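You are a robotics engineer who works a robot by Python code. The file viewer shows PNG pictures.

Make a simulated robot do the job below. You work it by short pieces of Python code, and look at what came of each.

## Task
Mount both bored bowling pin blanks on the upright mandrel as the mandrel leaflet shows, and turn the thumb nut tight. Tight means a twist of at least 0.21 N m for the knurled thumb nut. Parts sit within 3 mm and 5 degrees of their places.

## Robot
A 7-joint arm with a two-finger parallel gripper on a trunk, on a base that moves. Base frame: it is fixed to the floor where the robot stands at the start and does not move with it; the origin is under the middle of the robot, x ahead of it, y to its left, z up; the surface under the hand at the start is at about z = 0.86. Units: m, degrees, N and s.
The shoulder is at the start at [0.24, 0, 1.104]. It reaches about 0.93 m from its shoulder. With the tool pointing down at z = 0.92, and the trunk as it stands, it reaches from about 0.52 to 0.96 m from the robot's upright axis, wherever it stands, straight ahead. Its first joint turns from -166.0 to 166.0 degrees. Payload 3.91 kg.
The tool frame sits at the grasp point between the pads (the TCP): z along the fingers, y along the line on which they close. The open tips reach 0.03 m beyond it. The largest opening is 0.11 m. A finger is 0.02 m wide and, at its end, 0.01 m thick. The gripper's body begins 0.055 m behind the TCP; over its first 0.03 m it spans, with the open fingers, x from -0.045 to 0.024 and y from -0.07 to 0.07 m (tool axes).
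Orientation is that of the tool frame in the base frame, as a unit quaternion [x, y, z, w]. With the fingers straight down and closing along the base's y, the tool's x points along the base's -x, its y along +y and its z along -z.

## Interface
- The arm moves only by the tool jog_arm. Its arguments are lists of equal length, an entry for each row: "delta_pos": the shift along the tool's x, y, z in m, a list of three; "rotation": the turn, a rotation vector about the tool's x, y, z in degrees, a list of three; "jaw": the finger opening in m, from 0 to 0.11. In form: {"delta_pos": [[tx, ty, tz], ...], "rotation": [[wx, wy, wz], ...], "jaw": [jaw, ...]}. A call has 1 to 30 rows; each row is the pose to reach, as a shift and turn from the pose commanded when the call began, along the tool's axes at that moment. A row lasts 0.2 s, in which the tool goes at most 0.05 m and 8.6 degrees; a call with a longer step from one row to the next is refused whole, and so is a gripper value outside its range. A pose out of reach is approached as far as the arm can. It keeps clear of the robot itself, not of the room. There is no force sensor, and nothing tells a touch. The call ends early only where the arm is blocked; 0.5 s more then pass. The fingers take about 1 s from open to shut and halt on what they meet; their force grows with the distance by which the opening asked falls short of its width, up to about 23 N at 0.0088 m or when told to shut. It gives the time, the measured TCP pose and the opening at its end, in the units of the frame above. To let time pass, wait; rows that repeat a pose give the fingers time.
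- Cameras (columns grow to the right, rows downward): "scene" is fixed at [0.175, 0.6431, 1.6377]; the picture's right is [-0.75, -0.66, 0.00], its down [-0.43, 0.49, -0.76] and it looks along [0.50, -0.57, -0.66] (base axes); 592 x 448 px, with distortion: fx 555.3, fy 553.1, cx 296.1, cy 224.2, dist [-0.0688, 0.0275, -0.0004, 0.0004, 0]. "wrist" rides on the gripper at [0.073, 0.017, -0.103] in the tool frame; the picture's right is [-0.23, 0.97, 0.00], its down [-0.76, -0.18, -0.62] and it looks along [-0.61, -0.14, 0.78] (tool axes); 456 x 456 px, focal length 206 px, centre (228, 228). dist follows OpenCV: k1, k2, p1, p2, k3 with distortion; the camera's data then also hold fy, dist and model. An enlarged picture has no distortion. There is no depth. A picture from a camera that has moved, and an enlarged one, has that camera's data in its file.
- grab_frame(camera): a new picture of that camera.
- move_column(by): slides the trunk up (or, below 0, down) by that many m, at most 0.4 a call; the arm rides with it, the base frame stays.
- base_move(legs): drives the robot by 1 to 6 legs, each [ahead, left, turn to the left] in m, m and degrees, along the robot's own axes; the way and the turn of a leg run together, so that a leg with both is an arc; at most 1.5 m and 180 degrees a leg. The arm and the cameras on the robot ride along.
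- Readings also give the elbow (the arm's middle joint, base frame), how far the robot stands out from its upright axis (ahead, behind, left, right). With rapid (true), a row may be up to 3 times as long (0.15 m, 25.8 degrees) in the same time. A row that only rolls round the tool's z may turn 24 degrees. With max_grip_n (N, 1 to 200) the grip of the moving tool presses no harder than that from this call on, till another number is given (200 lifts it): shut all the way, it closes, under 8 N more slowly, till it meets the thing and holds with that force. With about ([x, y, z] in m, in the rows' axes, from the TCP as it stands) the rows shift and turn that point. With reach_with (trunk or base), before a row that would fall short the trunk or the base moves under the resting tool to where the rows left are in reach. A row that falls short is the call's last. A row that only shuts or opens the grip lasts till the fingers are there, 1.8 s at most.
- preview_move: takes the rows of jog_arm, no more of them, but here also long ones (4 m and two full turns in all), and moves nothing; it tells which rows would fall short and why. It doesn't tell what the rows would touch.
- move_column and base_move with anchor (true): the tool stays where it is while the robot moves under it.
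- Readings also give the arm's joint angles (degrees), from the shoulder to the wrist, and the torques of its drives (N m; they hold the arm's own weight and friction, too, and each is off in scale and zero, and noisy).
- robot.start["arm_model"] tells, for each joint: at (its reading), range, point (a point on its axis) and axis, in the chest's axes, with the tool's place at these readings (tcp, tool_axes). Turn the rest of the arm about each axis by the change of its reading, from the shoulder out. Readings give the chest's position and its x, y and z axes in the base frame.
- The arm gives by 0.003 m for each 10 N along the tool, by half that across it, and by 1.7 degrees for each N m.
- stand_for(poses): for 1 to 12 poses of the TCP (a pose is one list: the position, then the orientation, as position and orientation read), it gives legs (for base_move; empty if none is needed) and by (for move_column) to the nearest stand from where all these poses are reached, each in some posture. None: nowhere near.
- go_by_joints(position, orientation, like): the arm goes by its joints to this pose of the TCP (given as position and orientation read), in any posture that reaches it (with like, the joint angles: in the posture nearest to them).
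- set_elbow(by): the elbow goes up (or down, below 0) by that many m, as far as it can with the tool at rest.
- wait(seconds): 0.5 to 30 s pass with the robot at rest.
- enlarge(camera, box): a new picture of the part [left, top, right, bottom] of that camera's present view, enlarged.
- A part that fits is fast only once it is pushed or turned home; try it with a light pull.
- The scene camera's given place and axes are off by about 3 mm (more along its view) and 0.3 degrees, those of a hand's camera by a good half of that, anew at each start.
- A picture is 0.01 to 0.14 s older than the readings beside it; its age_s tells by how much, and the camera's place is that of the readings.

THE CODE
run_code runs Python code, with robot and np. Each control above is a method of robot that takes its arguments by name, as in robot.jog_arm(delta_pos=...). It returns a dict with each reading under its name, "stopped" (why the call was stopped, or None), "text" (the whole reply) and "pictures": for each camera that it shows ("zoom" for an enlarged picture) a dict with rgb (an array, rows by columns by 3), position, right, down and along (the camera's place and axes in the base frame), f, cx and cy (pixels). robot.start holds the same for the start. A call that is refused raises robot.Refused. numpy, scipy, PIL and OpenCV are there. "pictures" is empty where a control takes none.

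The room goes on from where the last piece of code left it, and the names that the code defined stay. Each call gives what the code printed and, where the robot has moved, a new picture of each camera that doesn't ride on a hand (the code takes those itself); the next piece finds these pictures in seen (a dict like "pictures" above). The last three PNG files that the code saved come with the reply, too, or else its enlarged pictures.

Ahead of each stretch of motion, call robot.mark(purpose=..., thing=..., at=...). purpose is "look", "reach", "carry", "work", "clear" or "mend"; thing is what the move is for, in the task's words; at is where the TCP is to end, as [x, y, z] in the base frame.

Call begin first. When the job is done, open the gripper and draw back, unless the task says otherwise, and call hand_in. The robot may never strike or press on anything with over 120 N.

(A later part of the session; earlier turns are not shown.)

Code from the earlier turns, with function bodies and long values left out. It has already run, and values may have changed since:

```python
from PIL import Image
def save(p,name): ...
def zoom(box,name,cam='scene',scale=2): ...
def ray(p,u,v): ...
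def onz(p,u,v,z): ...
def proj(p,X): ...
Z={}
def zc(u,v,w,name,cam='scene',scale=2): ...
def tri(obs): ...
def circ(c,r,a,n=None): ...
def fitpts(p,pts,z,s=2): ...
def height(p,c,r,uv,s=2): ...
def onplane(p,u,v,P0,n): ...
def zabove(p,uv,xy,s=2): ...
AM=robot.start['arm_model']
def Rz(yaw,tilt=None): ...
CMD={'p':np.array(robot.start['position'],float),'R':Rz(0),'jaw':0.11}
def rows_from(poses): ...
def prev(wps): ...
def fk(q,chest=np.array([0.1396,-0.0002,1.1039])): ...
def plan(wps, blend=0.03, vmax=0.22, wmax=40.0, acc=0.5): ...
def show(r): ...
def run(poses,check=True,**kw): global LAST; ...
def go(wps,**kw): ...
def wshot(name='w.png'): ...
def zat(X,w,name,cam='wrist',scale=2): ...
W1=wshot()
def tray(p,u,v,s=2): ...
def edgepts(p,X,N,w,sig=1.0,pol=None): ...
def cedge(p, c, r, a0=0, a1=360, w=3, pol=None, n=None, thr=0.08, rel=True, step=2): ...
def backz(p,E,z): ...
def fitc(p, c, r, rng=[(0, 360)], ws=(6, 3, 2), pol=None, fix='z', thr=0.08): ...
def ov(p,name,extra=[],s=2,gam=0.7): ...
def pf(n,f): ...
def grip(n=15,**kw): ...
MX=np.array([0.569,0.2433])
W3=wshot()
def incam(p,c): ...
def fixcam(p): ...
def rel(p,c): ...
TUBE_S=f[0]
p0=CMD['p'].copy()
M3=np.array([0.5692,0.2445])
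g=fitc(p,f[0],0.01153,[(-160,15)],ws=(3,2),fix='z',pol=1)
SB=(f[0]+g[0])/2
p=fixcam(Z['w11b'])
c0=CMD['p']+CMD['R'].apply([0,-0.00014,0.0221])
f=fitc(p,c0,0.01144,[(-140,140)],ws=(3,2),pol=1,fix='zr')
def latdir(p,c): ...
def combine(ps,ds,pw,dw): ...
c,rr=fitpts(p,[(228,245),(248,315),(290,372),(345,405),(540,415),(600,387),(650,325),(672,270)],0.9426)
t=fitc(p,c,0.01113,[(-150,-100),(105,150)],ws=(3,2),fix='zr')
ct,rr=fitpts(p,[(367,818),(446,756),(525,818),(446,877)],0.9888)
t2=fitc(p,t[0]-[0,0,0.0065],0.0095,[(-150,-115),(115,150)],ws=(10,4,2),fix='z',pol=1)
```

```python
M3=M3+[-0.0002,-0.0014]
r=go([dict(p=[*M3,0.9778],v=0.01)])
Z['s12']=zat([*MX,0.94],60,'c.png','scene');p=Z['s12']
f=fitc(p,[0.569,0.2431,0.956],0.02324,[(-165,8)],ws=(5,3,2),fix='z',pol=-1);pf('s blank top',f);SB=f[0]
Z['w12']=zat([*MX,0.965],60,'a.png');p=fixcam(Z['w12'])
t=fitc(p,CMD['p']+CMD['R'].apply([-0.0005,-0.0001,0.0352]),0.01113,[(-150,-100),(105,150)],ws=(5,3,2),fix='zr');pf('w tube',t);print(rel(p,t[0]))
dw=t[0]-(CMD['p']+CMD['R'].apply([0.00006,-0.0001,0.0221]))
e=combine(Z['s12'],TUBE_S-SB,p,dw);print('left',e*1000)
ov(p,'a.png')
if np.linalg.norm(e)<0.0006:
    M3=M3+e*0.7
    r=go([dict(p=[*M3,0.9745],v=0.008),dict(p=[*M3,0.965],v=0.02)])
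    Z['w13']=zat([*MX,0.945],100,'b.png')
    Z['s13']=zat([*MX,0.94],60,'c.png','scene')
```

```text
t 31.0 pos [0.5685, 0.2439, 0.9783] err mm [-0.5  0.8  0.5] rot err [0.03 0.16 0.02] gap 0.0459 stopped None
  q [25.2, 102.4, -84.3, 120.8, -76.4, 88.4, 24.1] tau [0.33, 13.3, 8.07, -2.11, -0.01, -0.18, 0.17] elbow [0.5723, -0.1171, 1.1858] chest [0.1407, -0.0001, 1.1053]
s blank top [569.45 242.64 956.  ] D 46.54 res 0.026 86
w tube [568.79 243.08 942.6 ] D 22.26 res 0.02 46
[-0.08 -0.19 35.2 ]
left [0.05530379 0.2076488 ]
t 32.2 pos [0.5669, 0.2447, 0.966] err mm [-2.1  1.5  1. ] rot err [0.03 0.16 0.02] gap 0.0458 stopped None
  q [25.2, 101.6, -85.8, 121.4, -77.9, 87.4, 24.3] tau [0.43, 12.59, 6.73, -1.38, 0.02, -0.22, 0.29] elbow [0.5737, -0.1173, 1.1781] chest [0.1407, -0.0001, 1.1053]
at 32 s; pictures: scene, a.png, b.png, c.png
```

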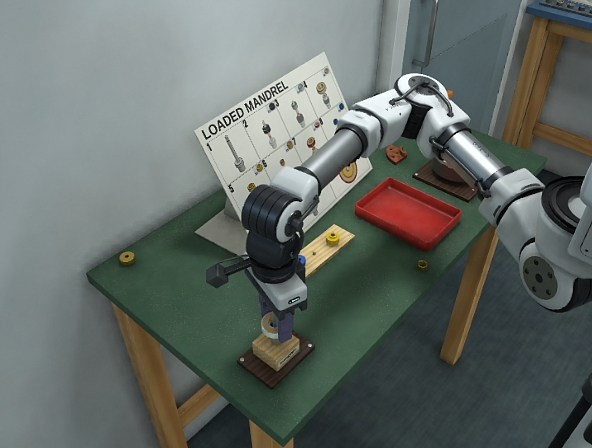

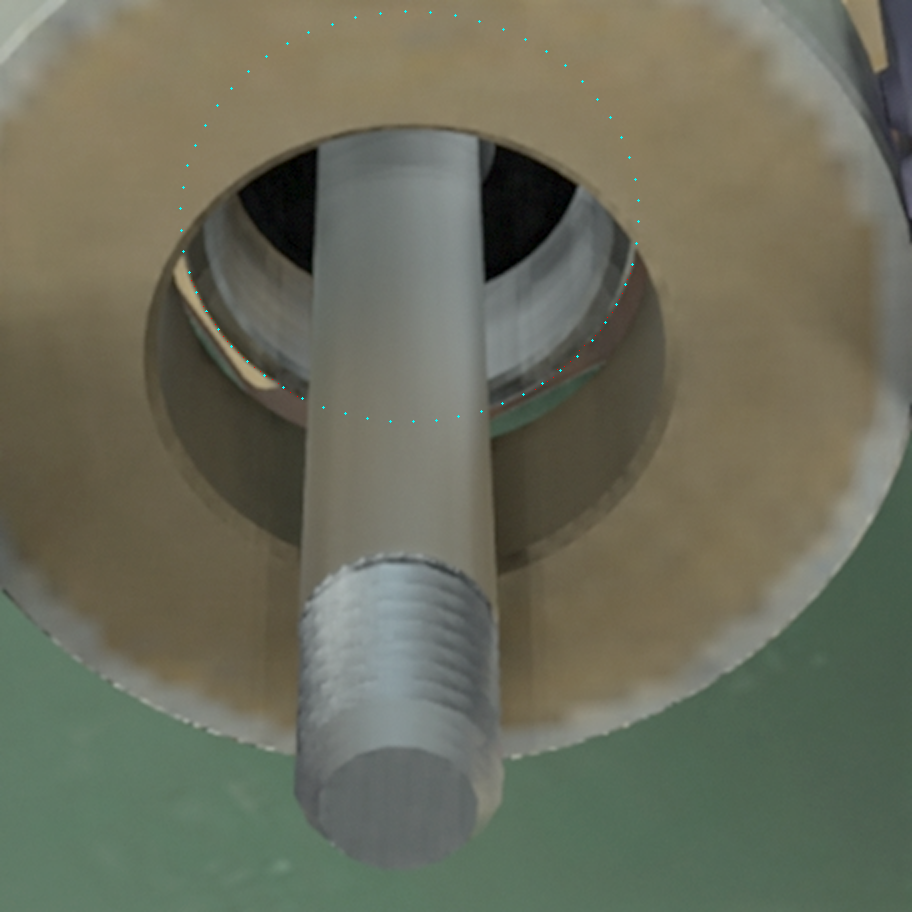

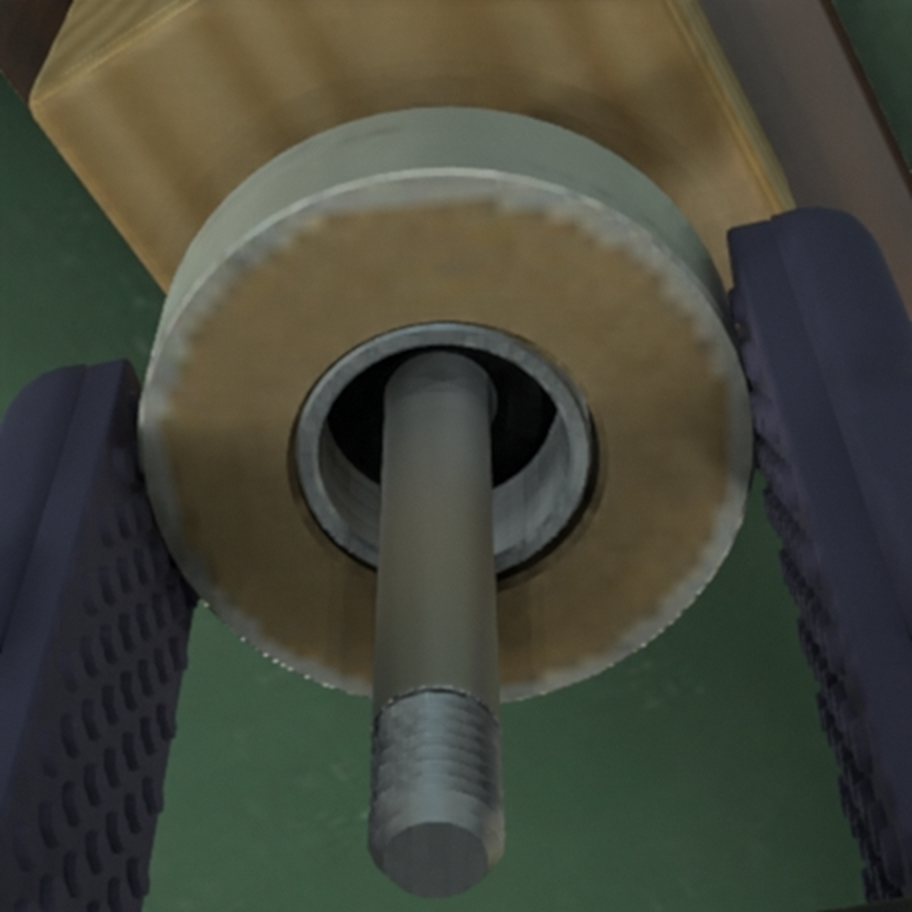

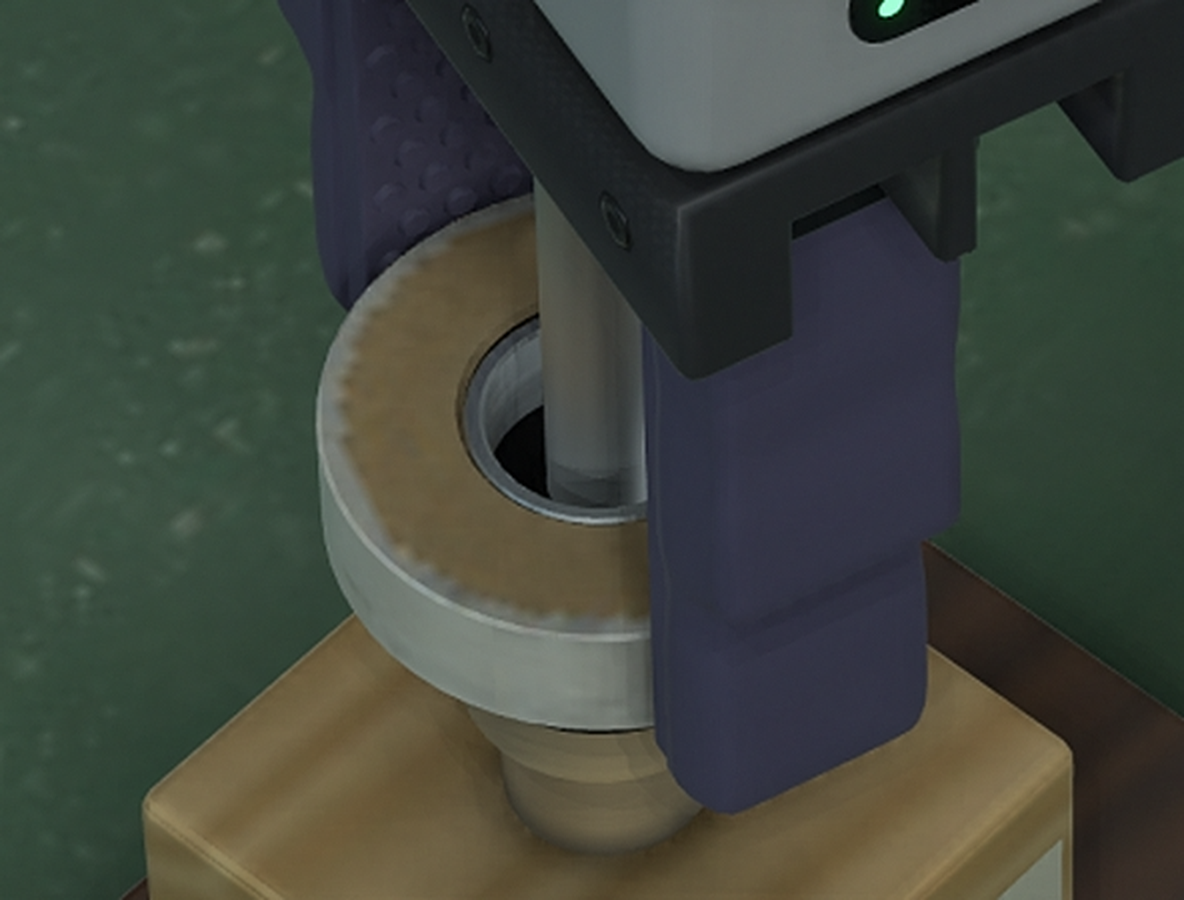

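```python
robot.mark(purpose='clear',thing='white bowling pin blank',at=[*M3,1.04])
run([(CMD['p'].copy(),CMD['R'],0.056)],check=False)
robot.mark(purpose='reach',thing='yellow bushing',at=[0.6675,-0.032,0.904])
r=go([dict(p=[*M3,1.052],v=0.15,b=0.02),dict(p=[0.60,0.16,1.045],b=0.04),dict(p=[0.6675,-0.032,0.985],R=Rz(-90),b=0.025,jaw=0.042),dict(p=[0.6675,-0.032,0.937])])
YB=np.array([0.6675,-0.0325,0.882])
Z['w14']=zat(YB,76,'a.png')
Z['s14']=zat([*MX,0.945],60,'c.png','scene')
```

```text
t 33.1 pos [0.5677, 0.2433, 0.9648] err mm [-1.3  0.1 -0.2] rot err [0.03 0.16 0.02] gap 0.0559 stopped None
  q [25.3, 101.5, -85.9, 121.4, -78.0, 87.3, 24.3] tau [-0.2, 14.01, 8.07, -1.64, -0.05, -0.11, 0.25] elbow [0.5746, -0.1167, 1.1776] chest [0.1407, -0.0001, 1.1052]
t 36.8 pos [0.6654, -0.0325, 0.9372] err mm [-2.1 -0.5  0.2] rot err [-0.16 -0.16  0.16] gap 0.0422 stopped None
  q [63.6, 92.8, -85.2, 118.5, -85.5, 92.8, -34.9] tau [0.09, 13.81, 8.25, -1.22, 0.02, -0.1, 0.24] elbow [0.4314, -0.309, 1.1216] chest [0.1393, -0.0008, 1.1007]
at 37 s; pictures: scene, a.png, c.png
```

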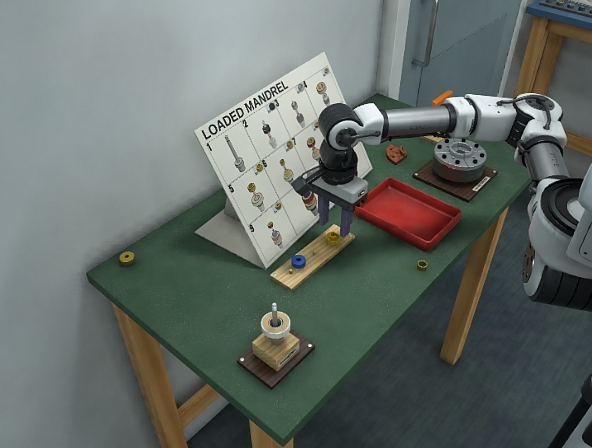

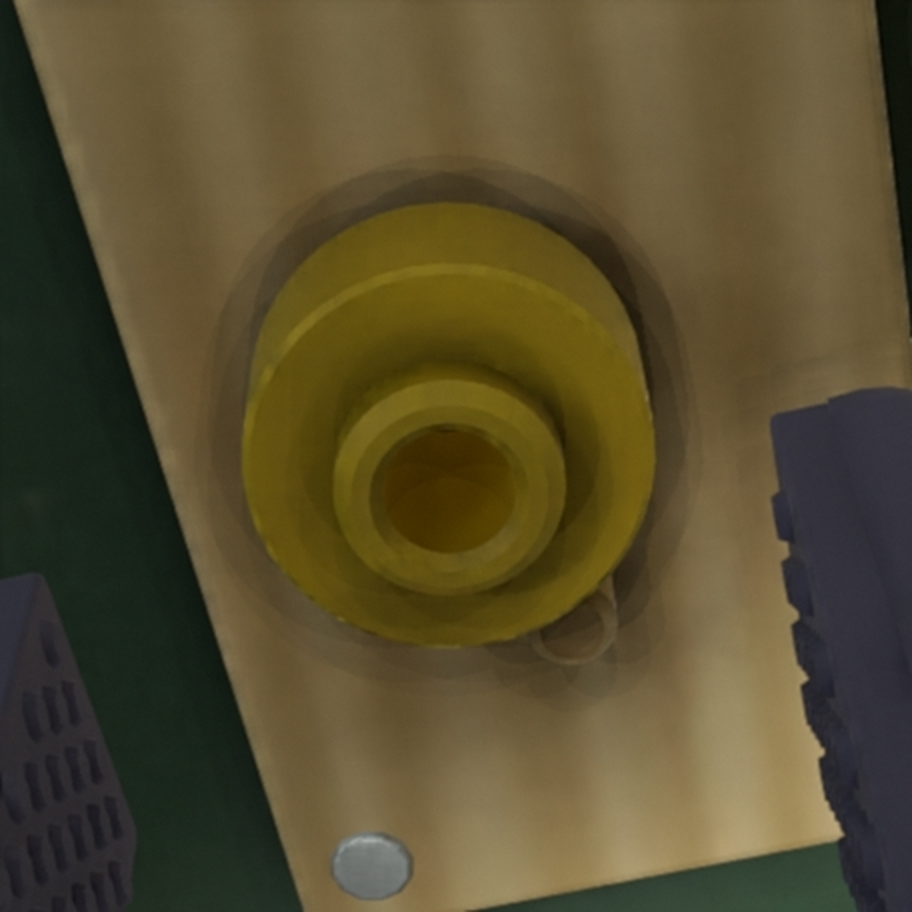

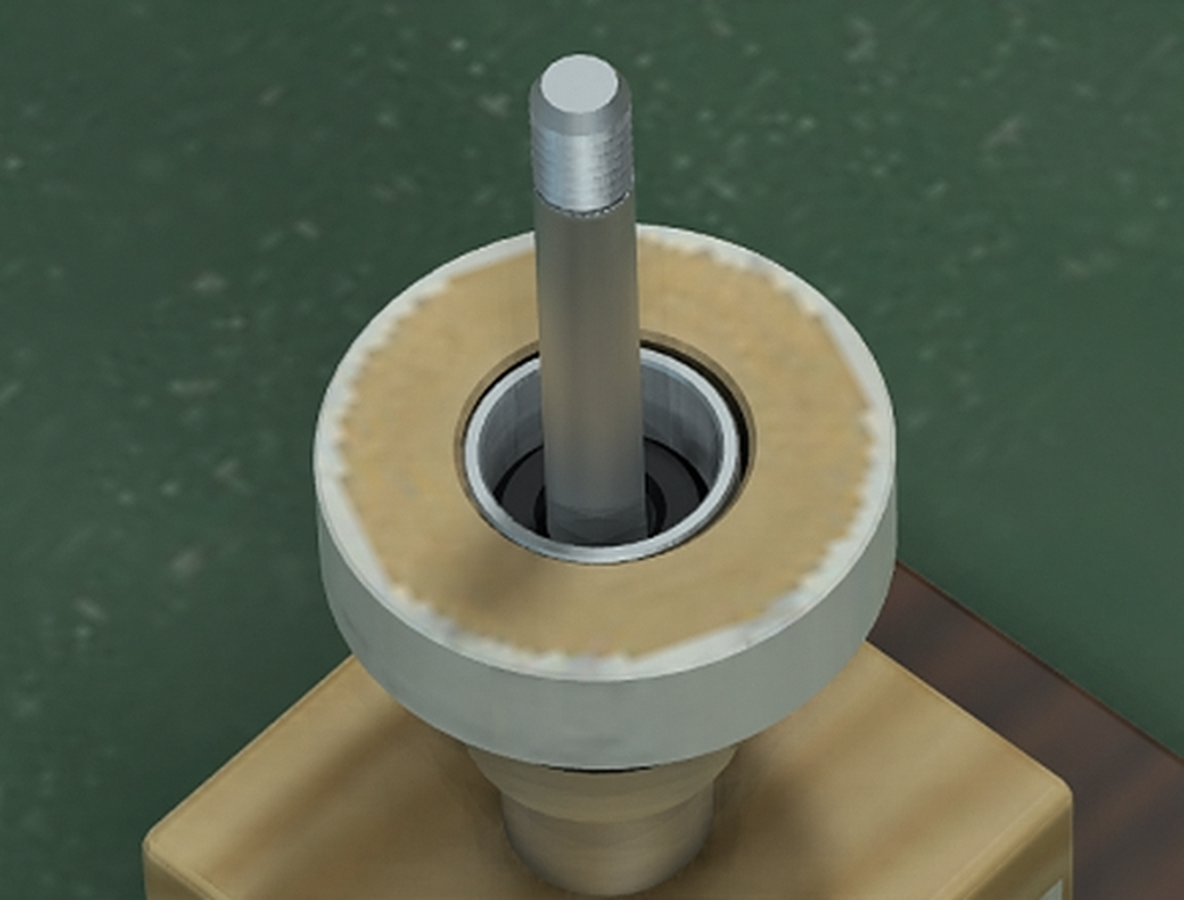

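```python
p=fixcam(Z['w14'])
c,rr=fitpts(p,[(242,460),(448,264),(655,460),(448,648)],0.882);print(c,rr*2,rel(p,c))
f=fitc(p,c,rr,[(70,290)],ws=(2,2),fix='z');pf('outer',f);print(rel(p,f[0]))
f=fitc(p,f[0],0.014,[(70,290)],ws=(2,2),fix='r');pf('outer',f);print(rel(p,f[0]))
c,rr=fitpts(p,[(383,492),(449,431),(515,492),(449,553)],0.8865);g=fitc(p,c,rr,ws=(2,2),pol=1);pf('bore',g);print(rel(p,g[0]))
d=rel(p,f[0])/1000
assert np.hypot(d[0],d[1])<0.004 and abs(d[2]-0.055)<0.003
tgt=CMD['p']+CMD['R'].apply([d[0],d[1],d[2]-0.0222])
ps=plan([dict(p=tgt,v=0.07)]);ps.append((tgt,CMD['R'],0.0))
r=run(ps,max_grip_n=12)
Z['w15']=zat(YB,76,'a.png')
```

```text
[ 0.66855501 -0.03211322  0.882     ] 0.027932755616569008 [-0.11  1.06 55.  ]
outer [668.58 -32.   882.  ] D 28.0 res 0.033 109
[ 0.    1.08 55.  ]
outer [668.57 -32.   882.  ] D 28.0 res 0.032 109
[-0.    1.07 55.  ]
bore [668.62 -31.92 886.5 ] D 8.78 res 0.02 167
[ 0.08  1.12 50.5 ]
t 39.2 pos [0.666, -0.0315, 0.9041] err mm [-2.6  0.5 -0.1] rot err [-0.16 -0.    0.16] gap 0.0272 stopped None
  q [63.5, 90.6, -89.2, 118.7, -89.2, 90.5, -34.9] tau [-0.08, 14.48, 8.14, -0.42, 0.05, -0.1, 0.22] elbow [0.4318, -0.3077, 1.1037] chest [0.1393, -0.0008, 1.1007]
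at 39 s; pictures: scene, a.png
```

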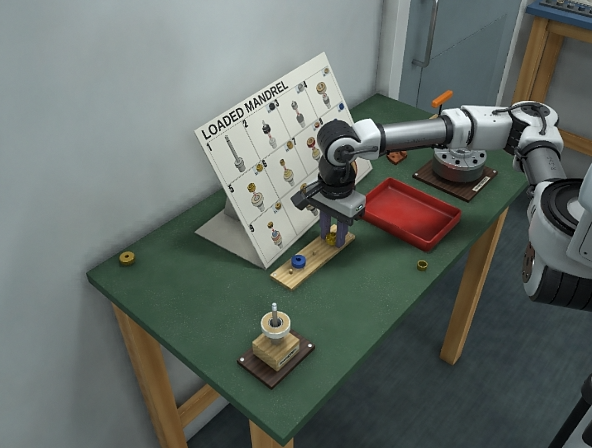

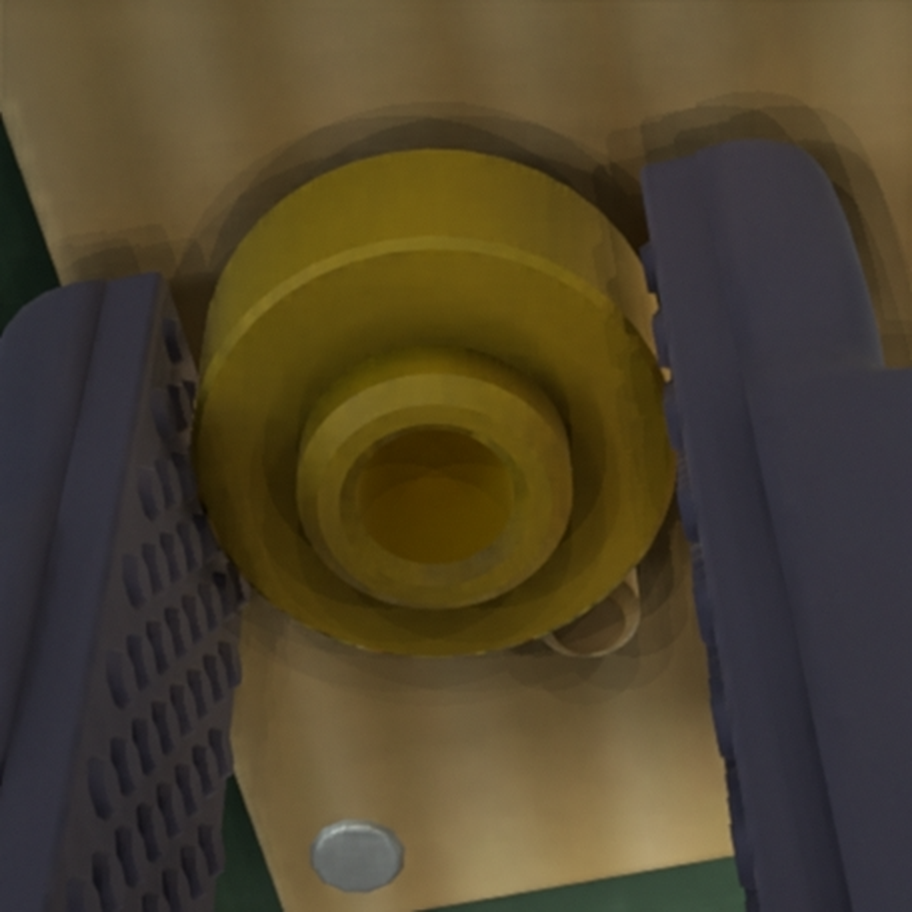

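```python
p=fixcam(Z['w15'])
c,rr=fitpts(p,[(193,450),(435,236),(678,460),(435,656)],0.882);print(rr*2,rel(p,c))
f=fitc(p,c,0.014,[(-60,60)],ws=(2,2),fix='zr',pol=-1);pf('outer',f);print(rel(p,f[0]))
f=fitc(p,c-[0,0,0.011],0.014,[(-55,55)],ws=(3,2),fix='zr',pol=-1);pf('outer bot',f);print(rel(p,f[0]))
c,rr=fitpts(p,[(358,497),(436,430),(514,497),(436,563)],0.8865);g=fitc(p,c,rr,ws=(2,2),pol=1);pf('bore',g);print(rel(p,g[0]))
robot.mark(purpose='carry',thing='yellow bushing',at=[0.569,0.2437,0.977])
p0=CMD['p'].copy();M4=np.array([0.569,0.2438])
r=go([dict(p=p0+[0,0,0.06],v=0.12),dict(p=[0.595,0.17,1.054],b=0.04),dict(p=[*M4,1.052],b=0.012),dict(p=[*M4,1.032],v=0.06)])
Z['w16']=zat([*MX,0.975],76,'a.png')
Z['s16']=zat([*MX,0.985],60,'c.png','scene')
```

```text
0.027995139931738616 [-1.13 -0.23 22.2 ]
outer [668.23 -33.11 882.  ] D 28.0 res 0.014 52
[-1.11 -0.34 22.2 ]
outer bot [668.29 -33.05 871.  ] D 28.0 res 0.018 55
[-1.05 -0.28 33.2 ]
bore [668.27 -32.95 886.5 ] D 8.84 res 0.016 125
[-0.95 -0.3  17.7 ]
t 42.3 pos [0.5685, 0.2441, 1.0325] err mm [-0.5  0.3  0.5] rot err [-0.16 -0.    0.16] gap 0.0272 stopped None
  q [25.7, 108.2, -79.0, 117.9, -68.9, 90.9, 4.1] tau [0.67, 13.25, 8.0, -2.86, -0.04, -0.15, 0.21] elbow [0.5608, -0.1161, 1.2225] chest [0.1393, -0.0008, 1.1008]
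at 42 s; pictures: scene, a.png, c.png
```

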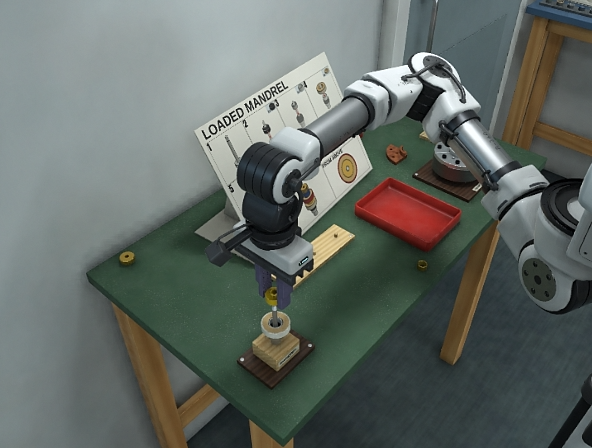

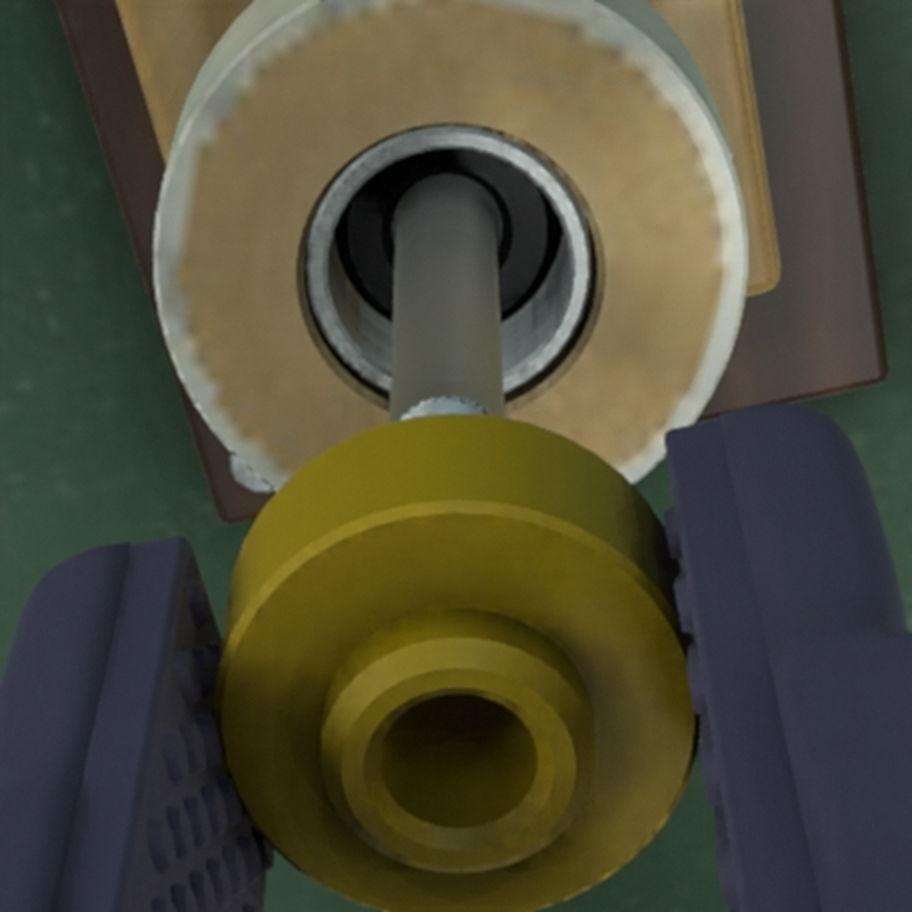

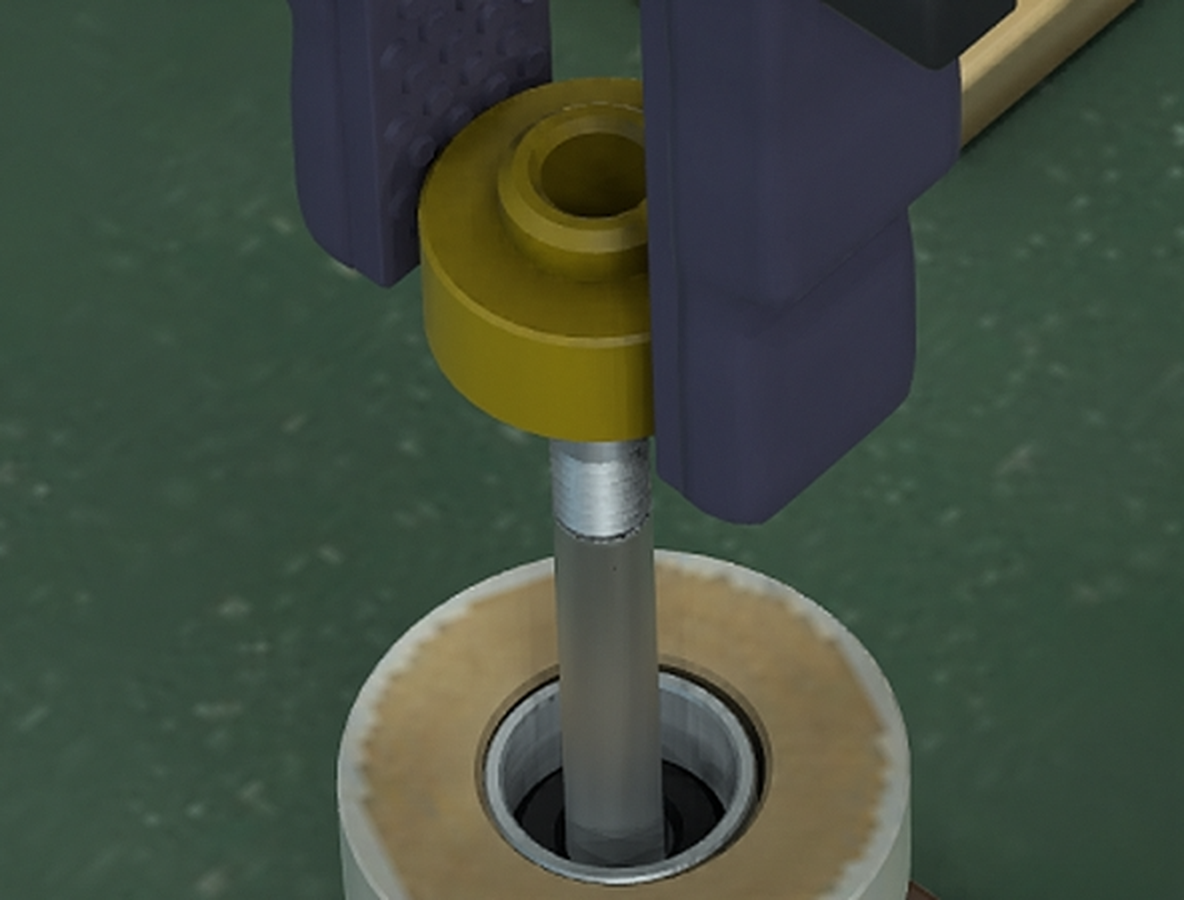

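```python
def sides(p,c,r,z0,z1,w=6,pol=None,which=(1,-1)):
    c=np.array([c[0],c[1],0.]);l=np.r_[latdir(p,c),0];out=[]
    for it,ww in enumerate((w,2)):
        off=[]
        for sg in which:
            zs=np.linspace(z0,z1,25);P=c+sg*r*l+np.outer(zs,[0,0,1]);X=proj(p,P);X2=proj(p,P+sg*l*0.001)
            T=X[-1]-X[0];N=np.array([T[1],-T[0]])/np.linalg.norm(T);N*=np.sign((X2-X)[0]@N)
            E,m,ok=edgepts(p,X,np.tile(N,(25,1)),ww,pol=pol)
            dd=((E-X)@N)/((X2-X)@N);off.append(np.median(dd[ok])*0.001)
            p.setdefault('_ov',[]).append((P[0]-sg*r*l,1e-4,E[ok]))
        if len(which)==2: c=c+l*(off[0]-off[1])/2;r=r+(off[0]+off[1])/2
        else: c=c+l*off[0]*which[0]
    c[2]=(z0+z1)/2
    return c,r,0,0
p=Z['s16']
rs=sides(p,MX,0.004,0.96,0.975);pf('s rod',rs);ROD_S=rs[0]
c,rr=fitpts(p,[(418,215),(480,112),(600,77),(480,312),(600,348)],1.0102);f=fitc(p,c,0.014,[(-175,10)],ws=(3,2),fix='zr',pol=-1);pf('s yellow',f)
c,rr=fitpts(p,[(541,174),(600,132),(600,217),(640,205)],1.0147);g=fitc(p,c,rr,[(-175,40)],ws=(2,2),pol=1);pf('s bore',g);SB=(f[0]+g[0])/2
ov(p,'c.png')
p=fixcam(Z['w16'])
rw=sides(p,CMD['p'],0.004,0.945,0.972,w=8);pf('w rod',rw);print(rel(p,rw[0]))
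c,rr=fitpts(p,[(381,762),(459,694),(537,762),(459,828)],1.0143);g=fitc(p,c,rr,ws=(2,2),pol=1);pf('bore',g);print(rel(p,g[0]))
c,rr=fitpts(p,[(153,260),(450,-18),(748,262),(230,450),(660,465)],0.9428);h=fitc(p,c,0.0233,[(-125,-35),(35,125)],ws=(4,2),pol=-1,fix='r');pf('white',h);print(rel(p,h[0]))
ov(p,'a.png')
e=combine(Z['s16'],ROD_S-SB,p,rw[0]-g[0]);print(e*1000)
```

```text
s rod [569.03 243.33 967.5 ] D 8.0 res 0 0
s yellow [ 570.03  241.31 1010.2 ] D 28.0 res 0.054 87
s bore [ 569.84  241.59 1014.7 ] D 8.85 res 0.021 108
w rod [568.32 243.95 958.5 ] D 8.1 res 0 0
[ 0.15 -0.68 73.5 ]
bore [ 568.72  242.83 1014.3 ] D 8.83 res 0.016 180
[-0.97 -0.28 17.7 ]
white [568.49 243.29 943.87] D 46.6 res 0.025 86
[-0.51 -0.51 88.13]
[-0.35729742  1.32424526]
at 42 s; pictures: c.png, a.png
```

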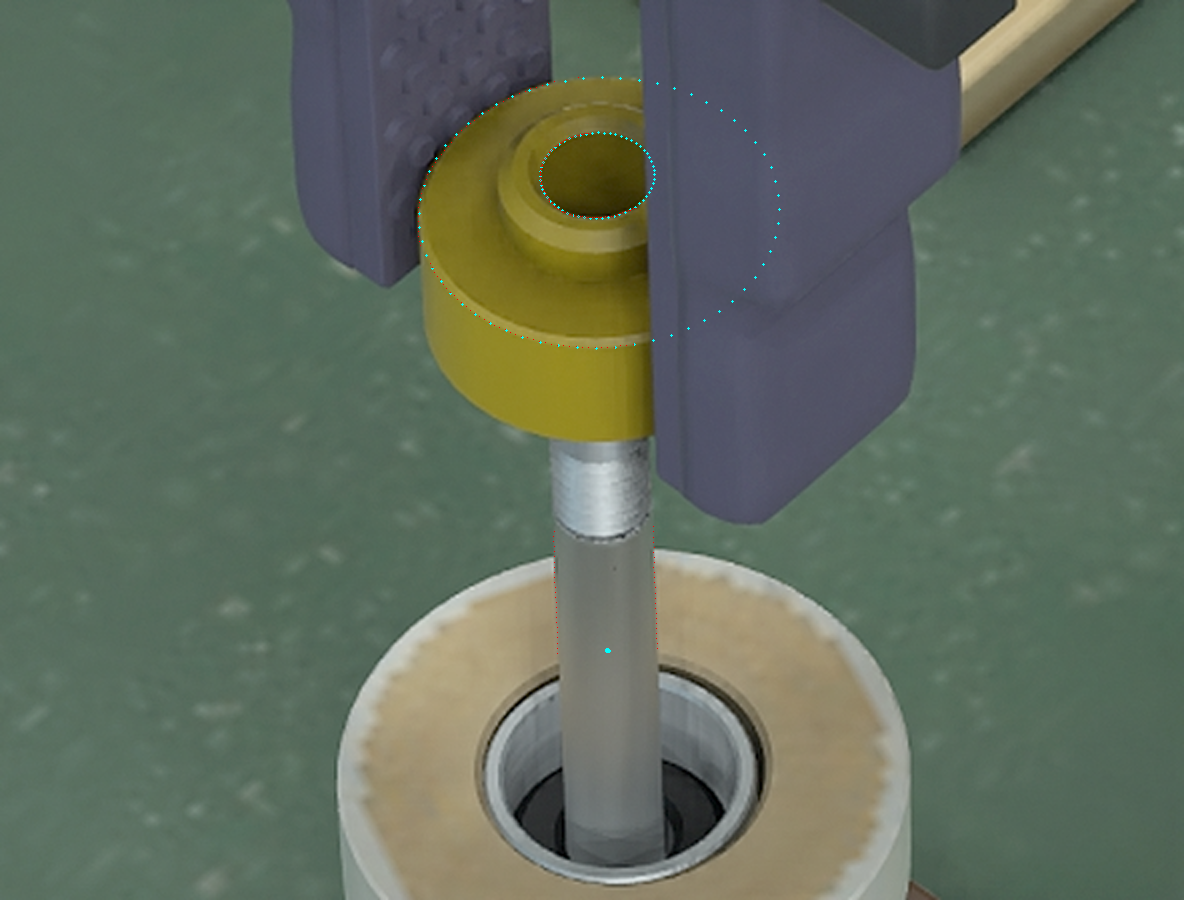

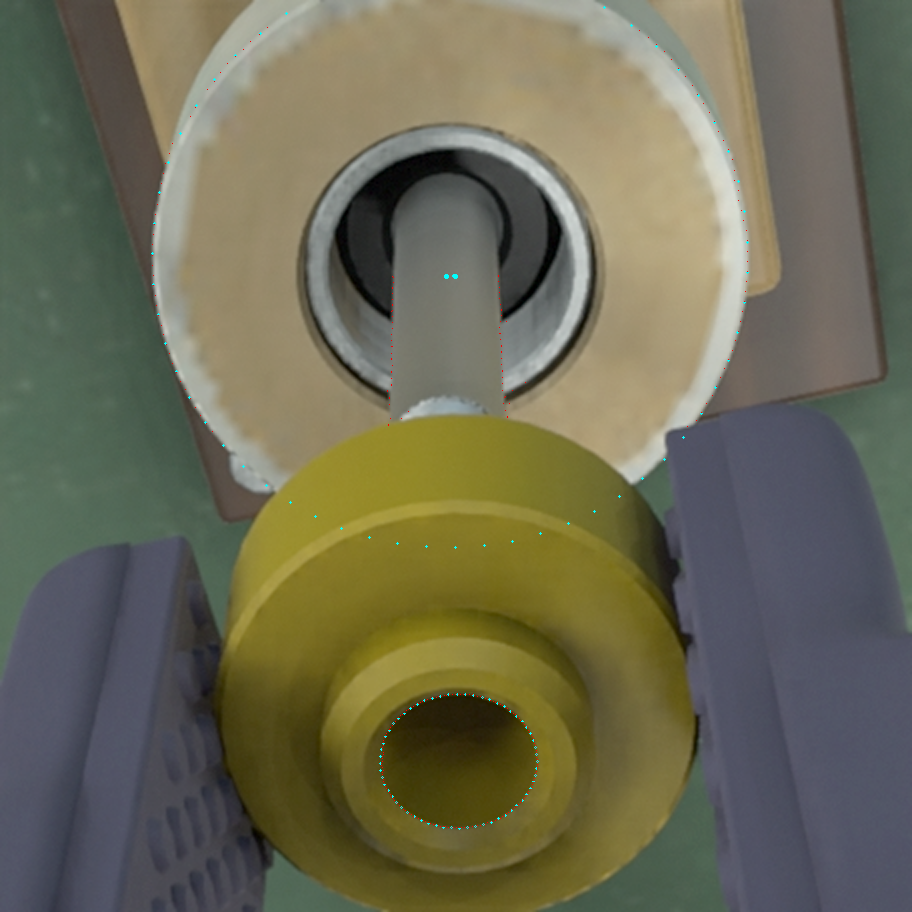

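```python
M4=M4+[-0.0003,0.0011]
r=go([dict(p=[*M4,1.030],v=0.012,b=0.001),dict(p=[*M4,1.020],v=0.02),dict(p=[*M4,0.987],v=0.06),dict(p=[*M4,0.9772],v=0.015)])
Z['w17']=zat([*MX,0.95],100,'a.png')
Z['s17']=zat([*MX,0.955],60,'c.png','scene')
```

```text
t 45.0 pos [0.5677, 0.2437, 0.9784] err mm [-1.  -1.2  1.2] rot err [-0.16 -0.    0.16] gap 0.0272 stopped None
  q [25.2, 104.9, -85.3, 120.7, -74.8, 86.5, 5.6] tau [0.14, 13.43, 8.03, -2.25, -0.06, -0.14, 0.24] elbow [0.5714, -0.1141, 1.1987] chest [0.1393, -0.0008, 1.1007]
at 45 s; pictures: scene, a.png, c.png
```

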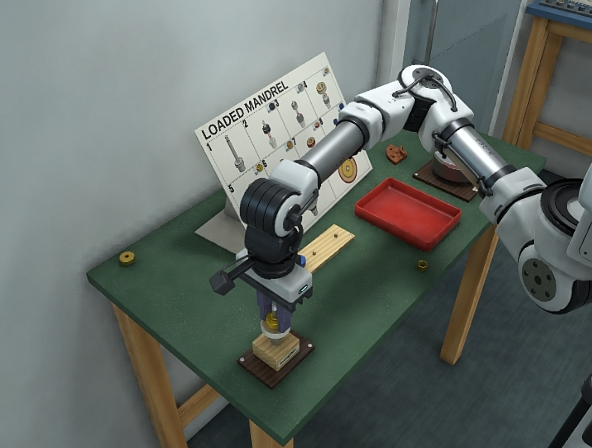

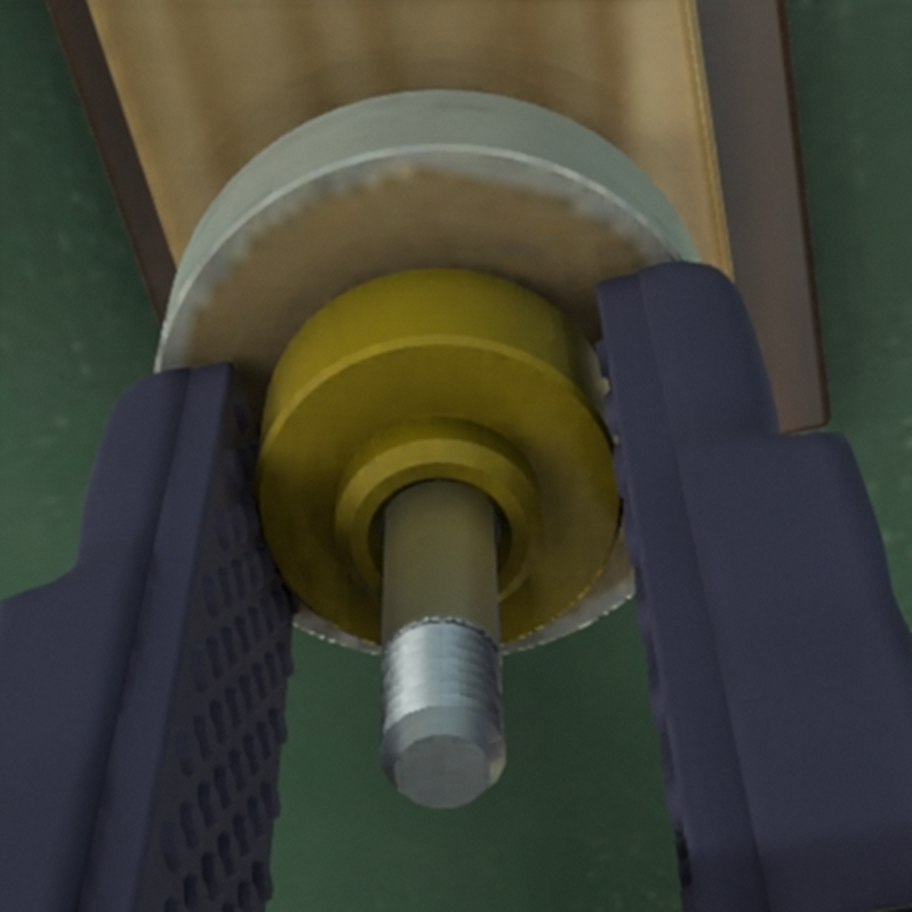

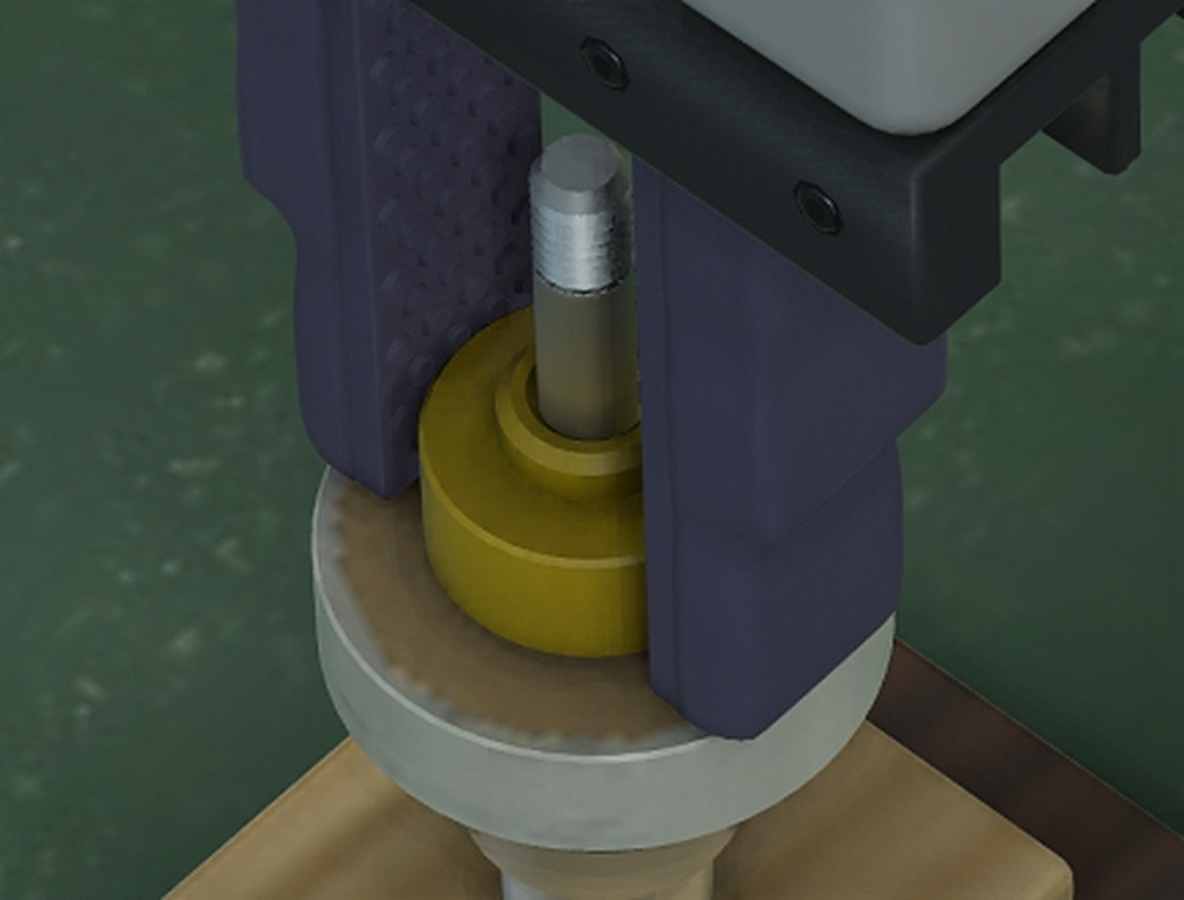

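```python
W17=wshot()
Z['red']=zc(358,135,40,'a.png')
Z['right']=zoom([440,0,592,200],'c.png')
for j4 in (2,20,130,140,147):
    q=list(AM['at']);q[3]=j4;P=fk(q)[2];print(j4,np.linalg.norm(P[5]-P[1]))
print(robot.stand_for(poses=[[0.494,-0.097,0.891,*Rz(-90).as_quat()],[0.88,-0.40,0.891,*Rz(0).as_quat()],[0.569,0.244,1.05,*Rz(-90).as_quat()],[0.675,0.064,0.9,*Rz(-90).as_quat()]])['text'])
```

```text
2 0.721209139582296
20 0.7213916606551332
130 0.36822185494555904
140 0.31253789423759365
147 0.2721178765553072
legs: [[0.075, -0.15, 0.0], [0.0, 0.0, -30.0]]
by: 0.0
at 45 s; pictures: scene, w.png, a.png, c.png
```

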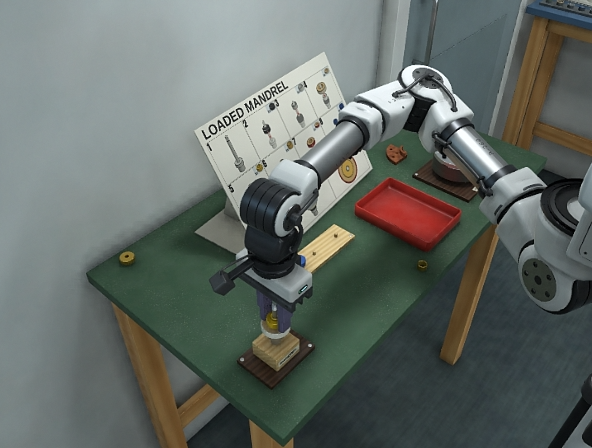

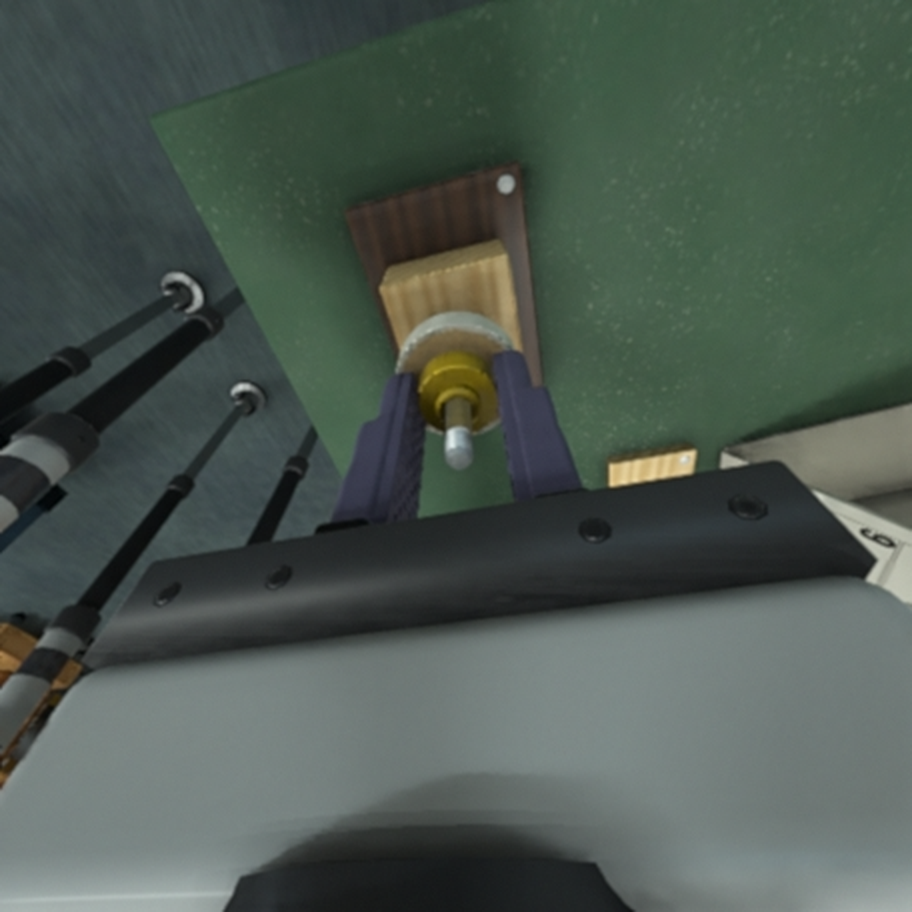

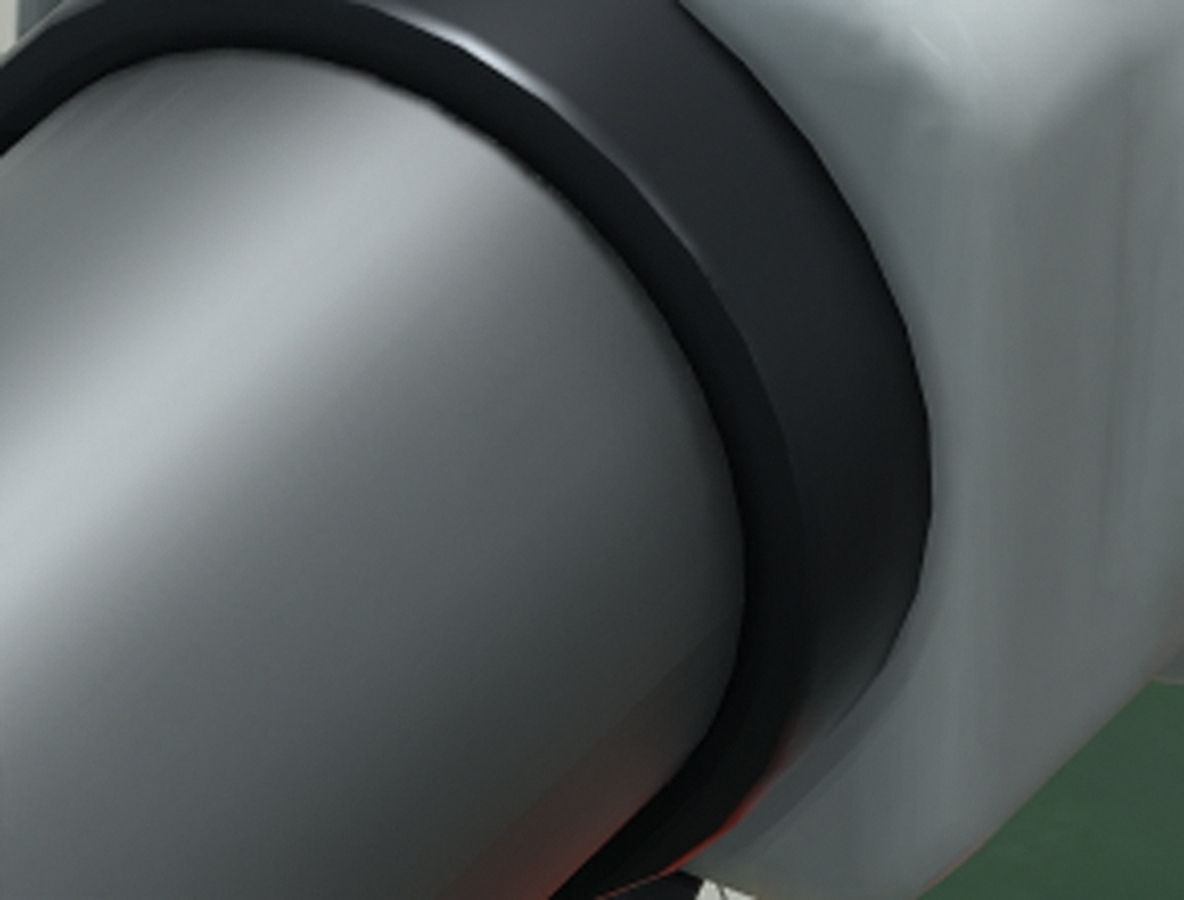

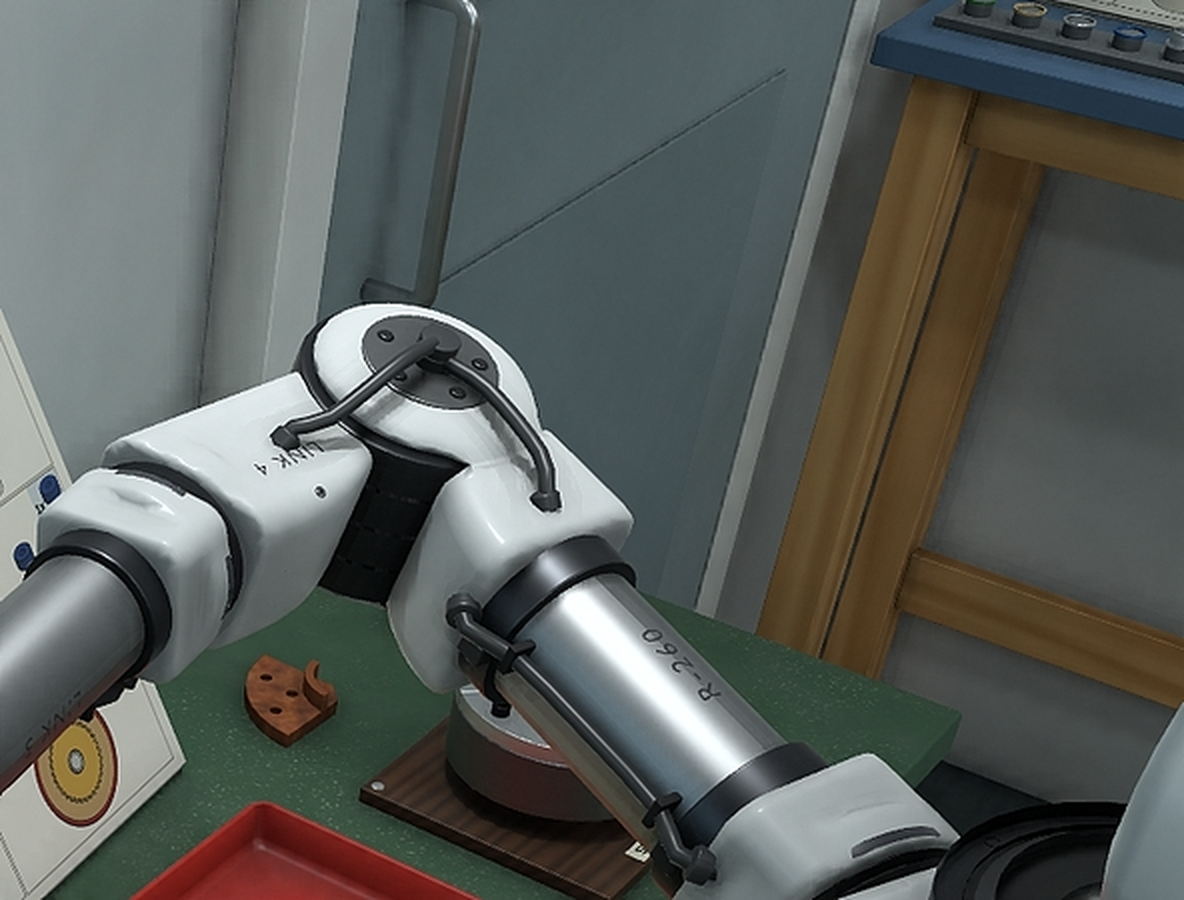

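```python
for u,v in [(183,293),(247,398)]: print('foot W17',onz(W17,u/2,v/2,0.0).round(3))
for u,v in [(258,355),(330,433)]: print('foot W3',onz(W3,u/2,v/2,0.0).round(3))
print(tri([(W17,183/2,293/2),(W3,258/2,355/2)]),tri([(W17,247/2,398/2),(W3,330/2,433/2)]))
print('right wall',onz(Z['right'],945/2,762/2,0),onz(Z['right'],1045/2,800/2,0))
print('bench corner',[onz(Z['right'],875/2,35/2,z).round(2) for z in (0.8,0.9)])
zl=zoom([0,110,180,340],'a.png','wrist')
Image.fromarray(W1['rgb'][150:400,0:150]).resize((600,1000),Image.LANCZOS).save('b.png')
Z['br']=zoom([440,240,592,448],'c.png')
```

```text
foot W17 [-0.167  0.152  0.   ]
foot W17 [-0.174 -0.163  0.   ]
foot W3 [-0.162  0.161  0.   ]
foot W3 [-0.171 -0.161  0.   ]
(array([0.10654137, 0.21214358, 0.39491514]), [np.float64(0.56), np.float64(0.56)]) (array([-0.111927  , -0.12484998,  0.08702228]), [np.float64(0.75), np.float64(0.75)])
right wall [ 0.74407327 -1.94783426  0.        ] [ 0.62773406 -1.94975171  0.        ]
bench corner [array([ 1.01, -1.84,  0.8 ]), array([ 0.91, -1.55,  0.9 ])]
at 45 s; pictures: a.png, b.png, c.png
```

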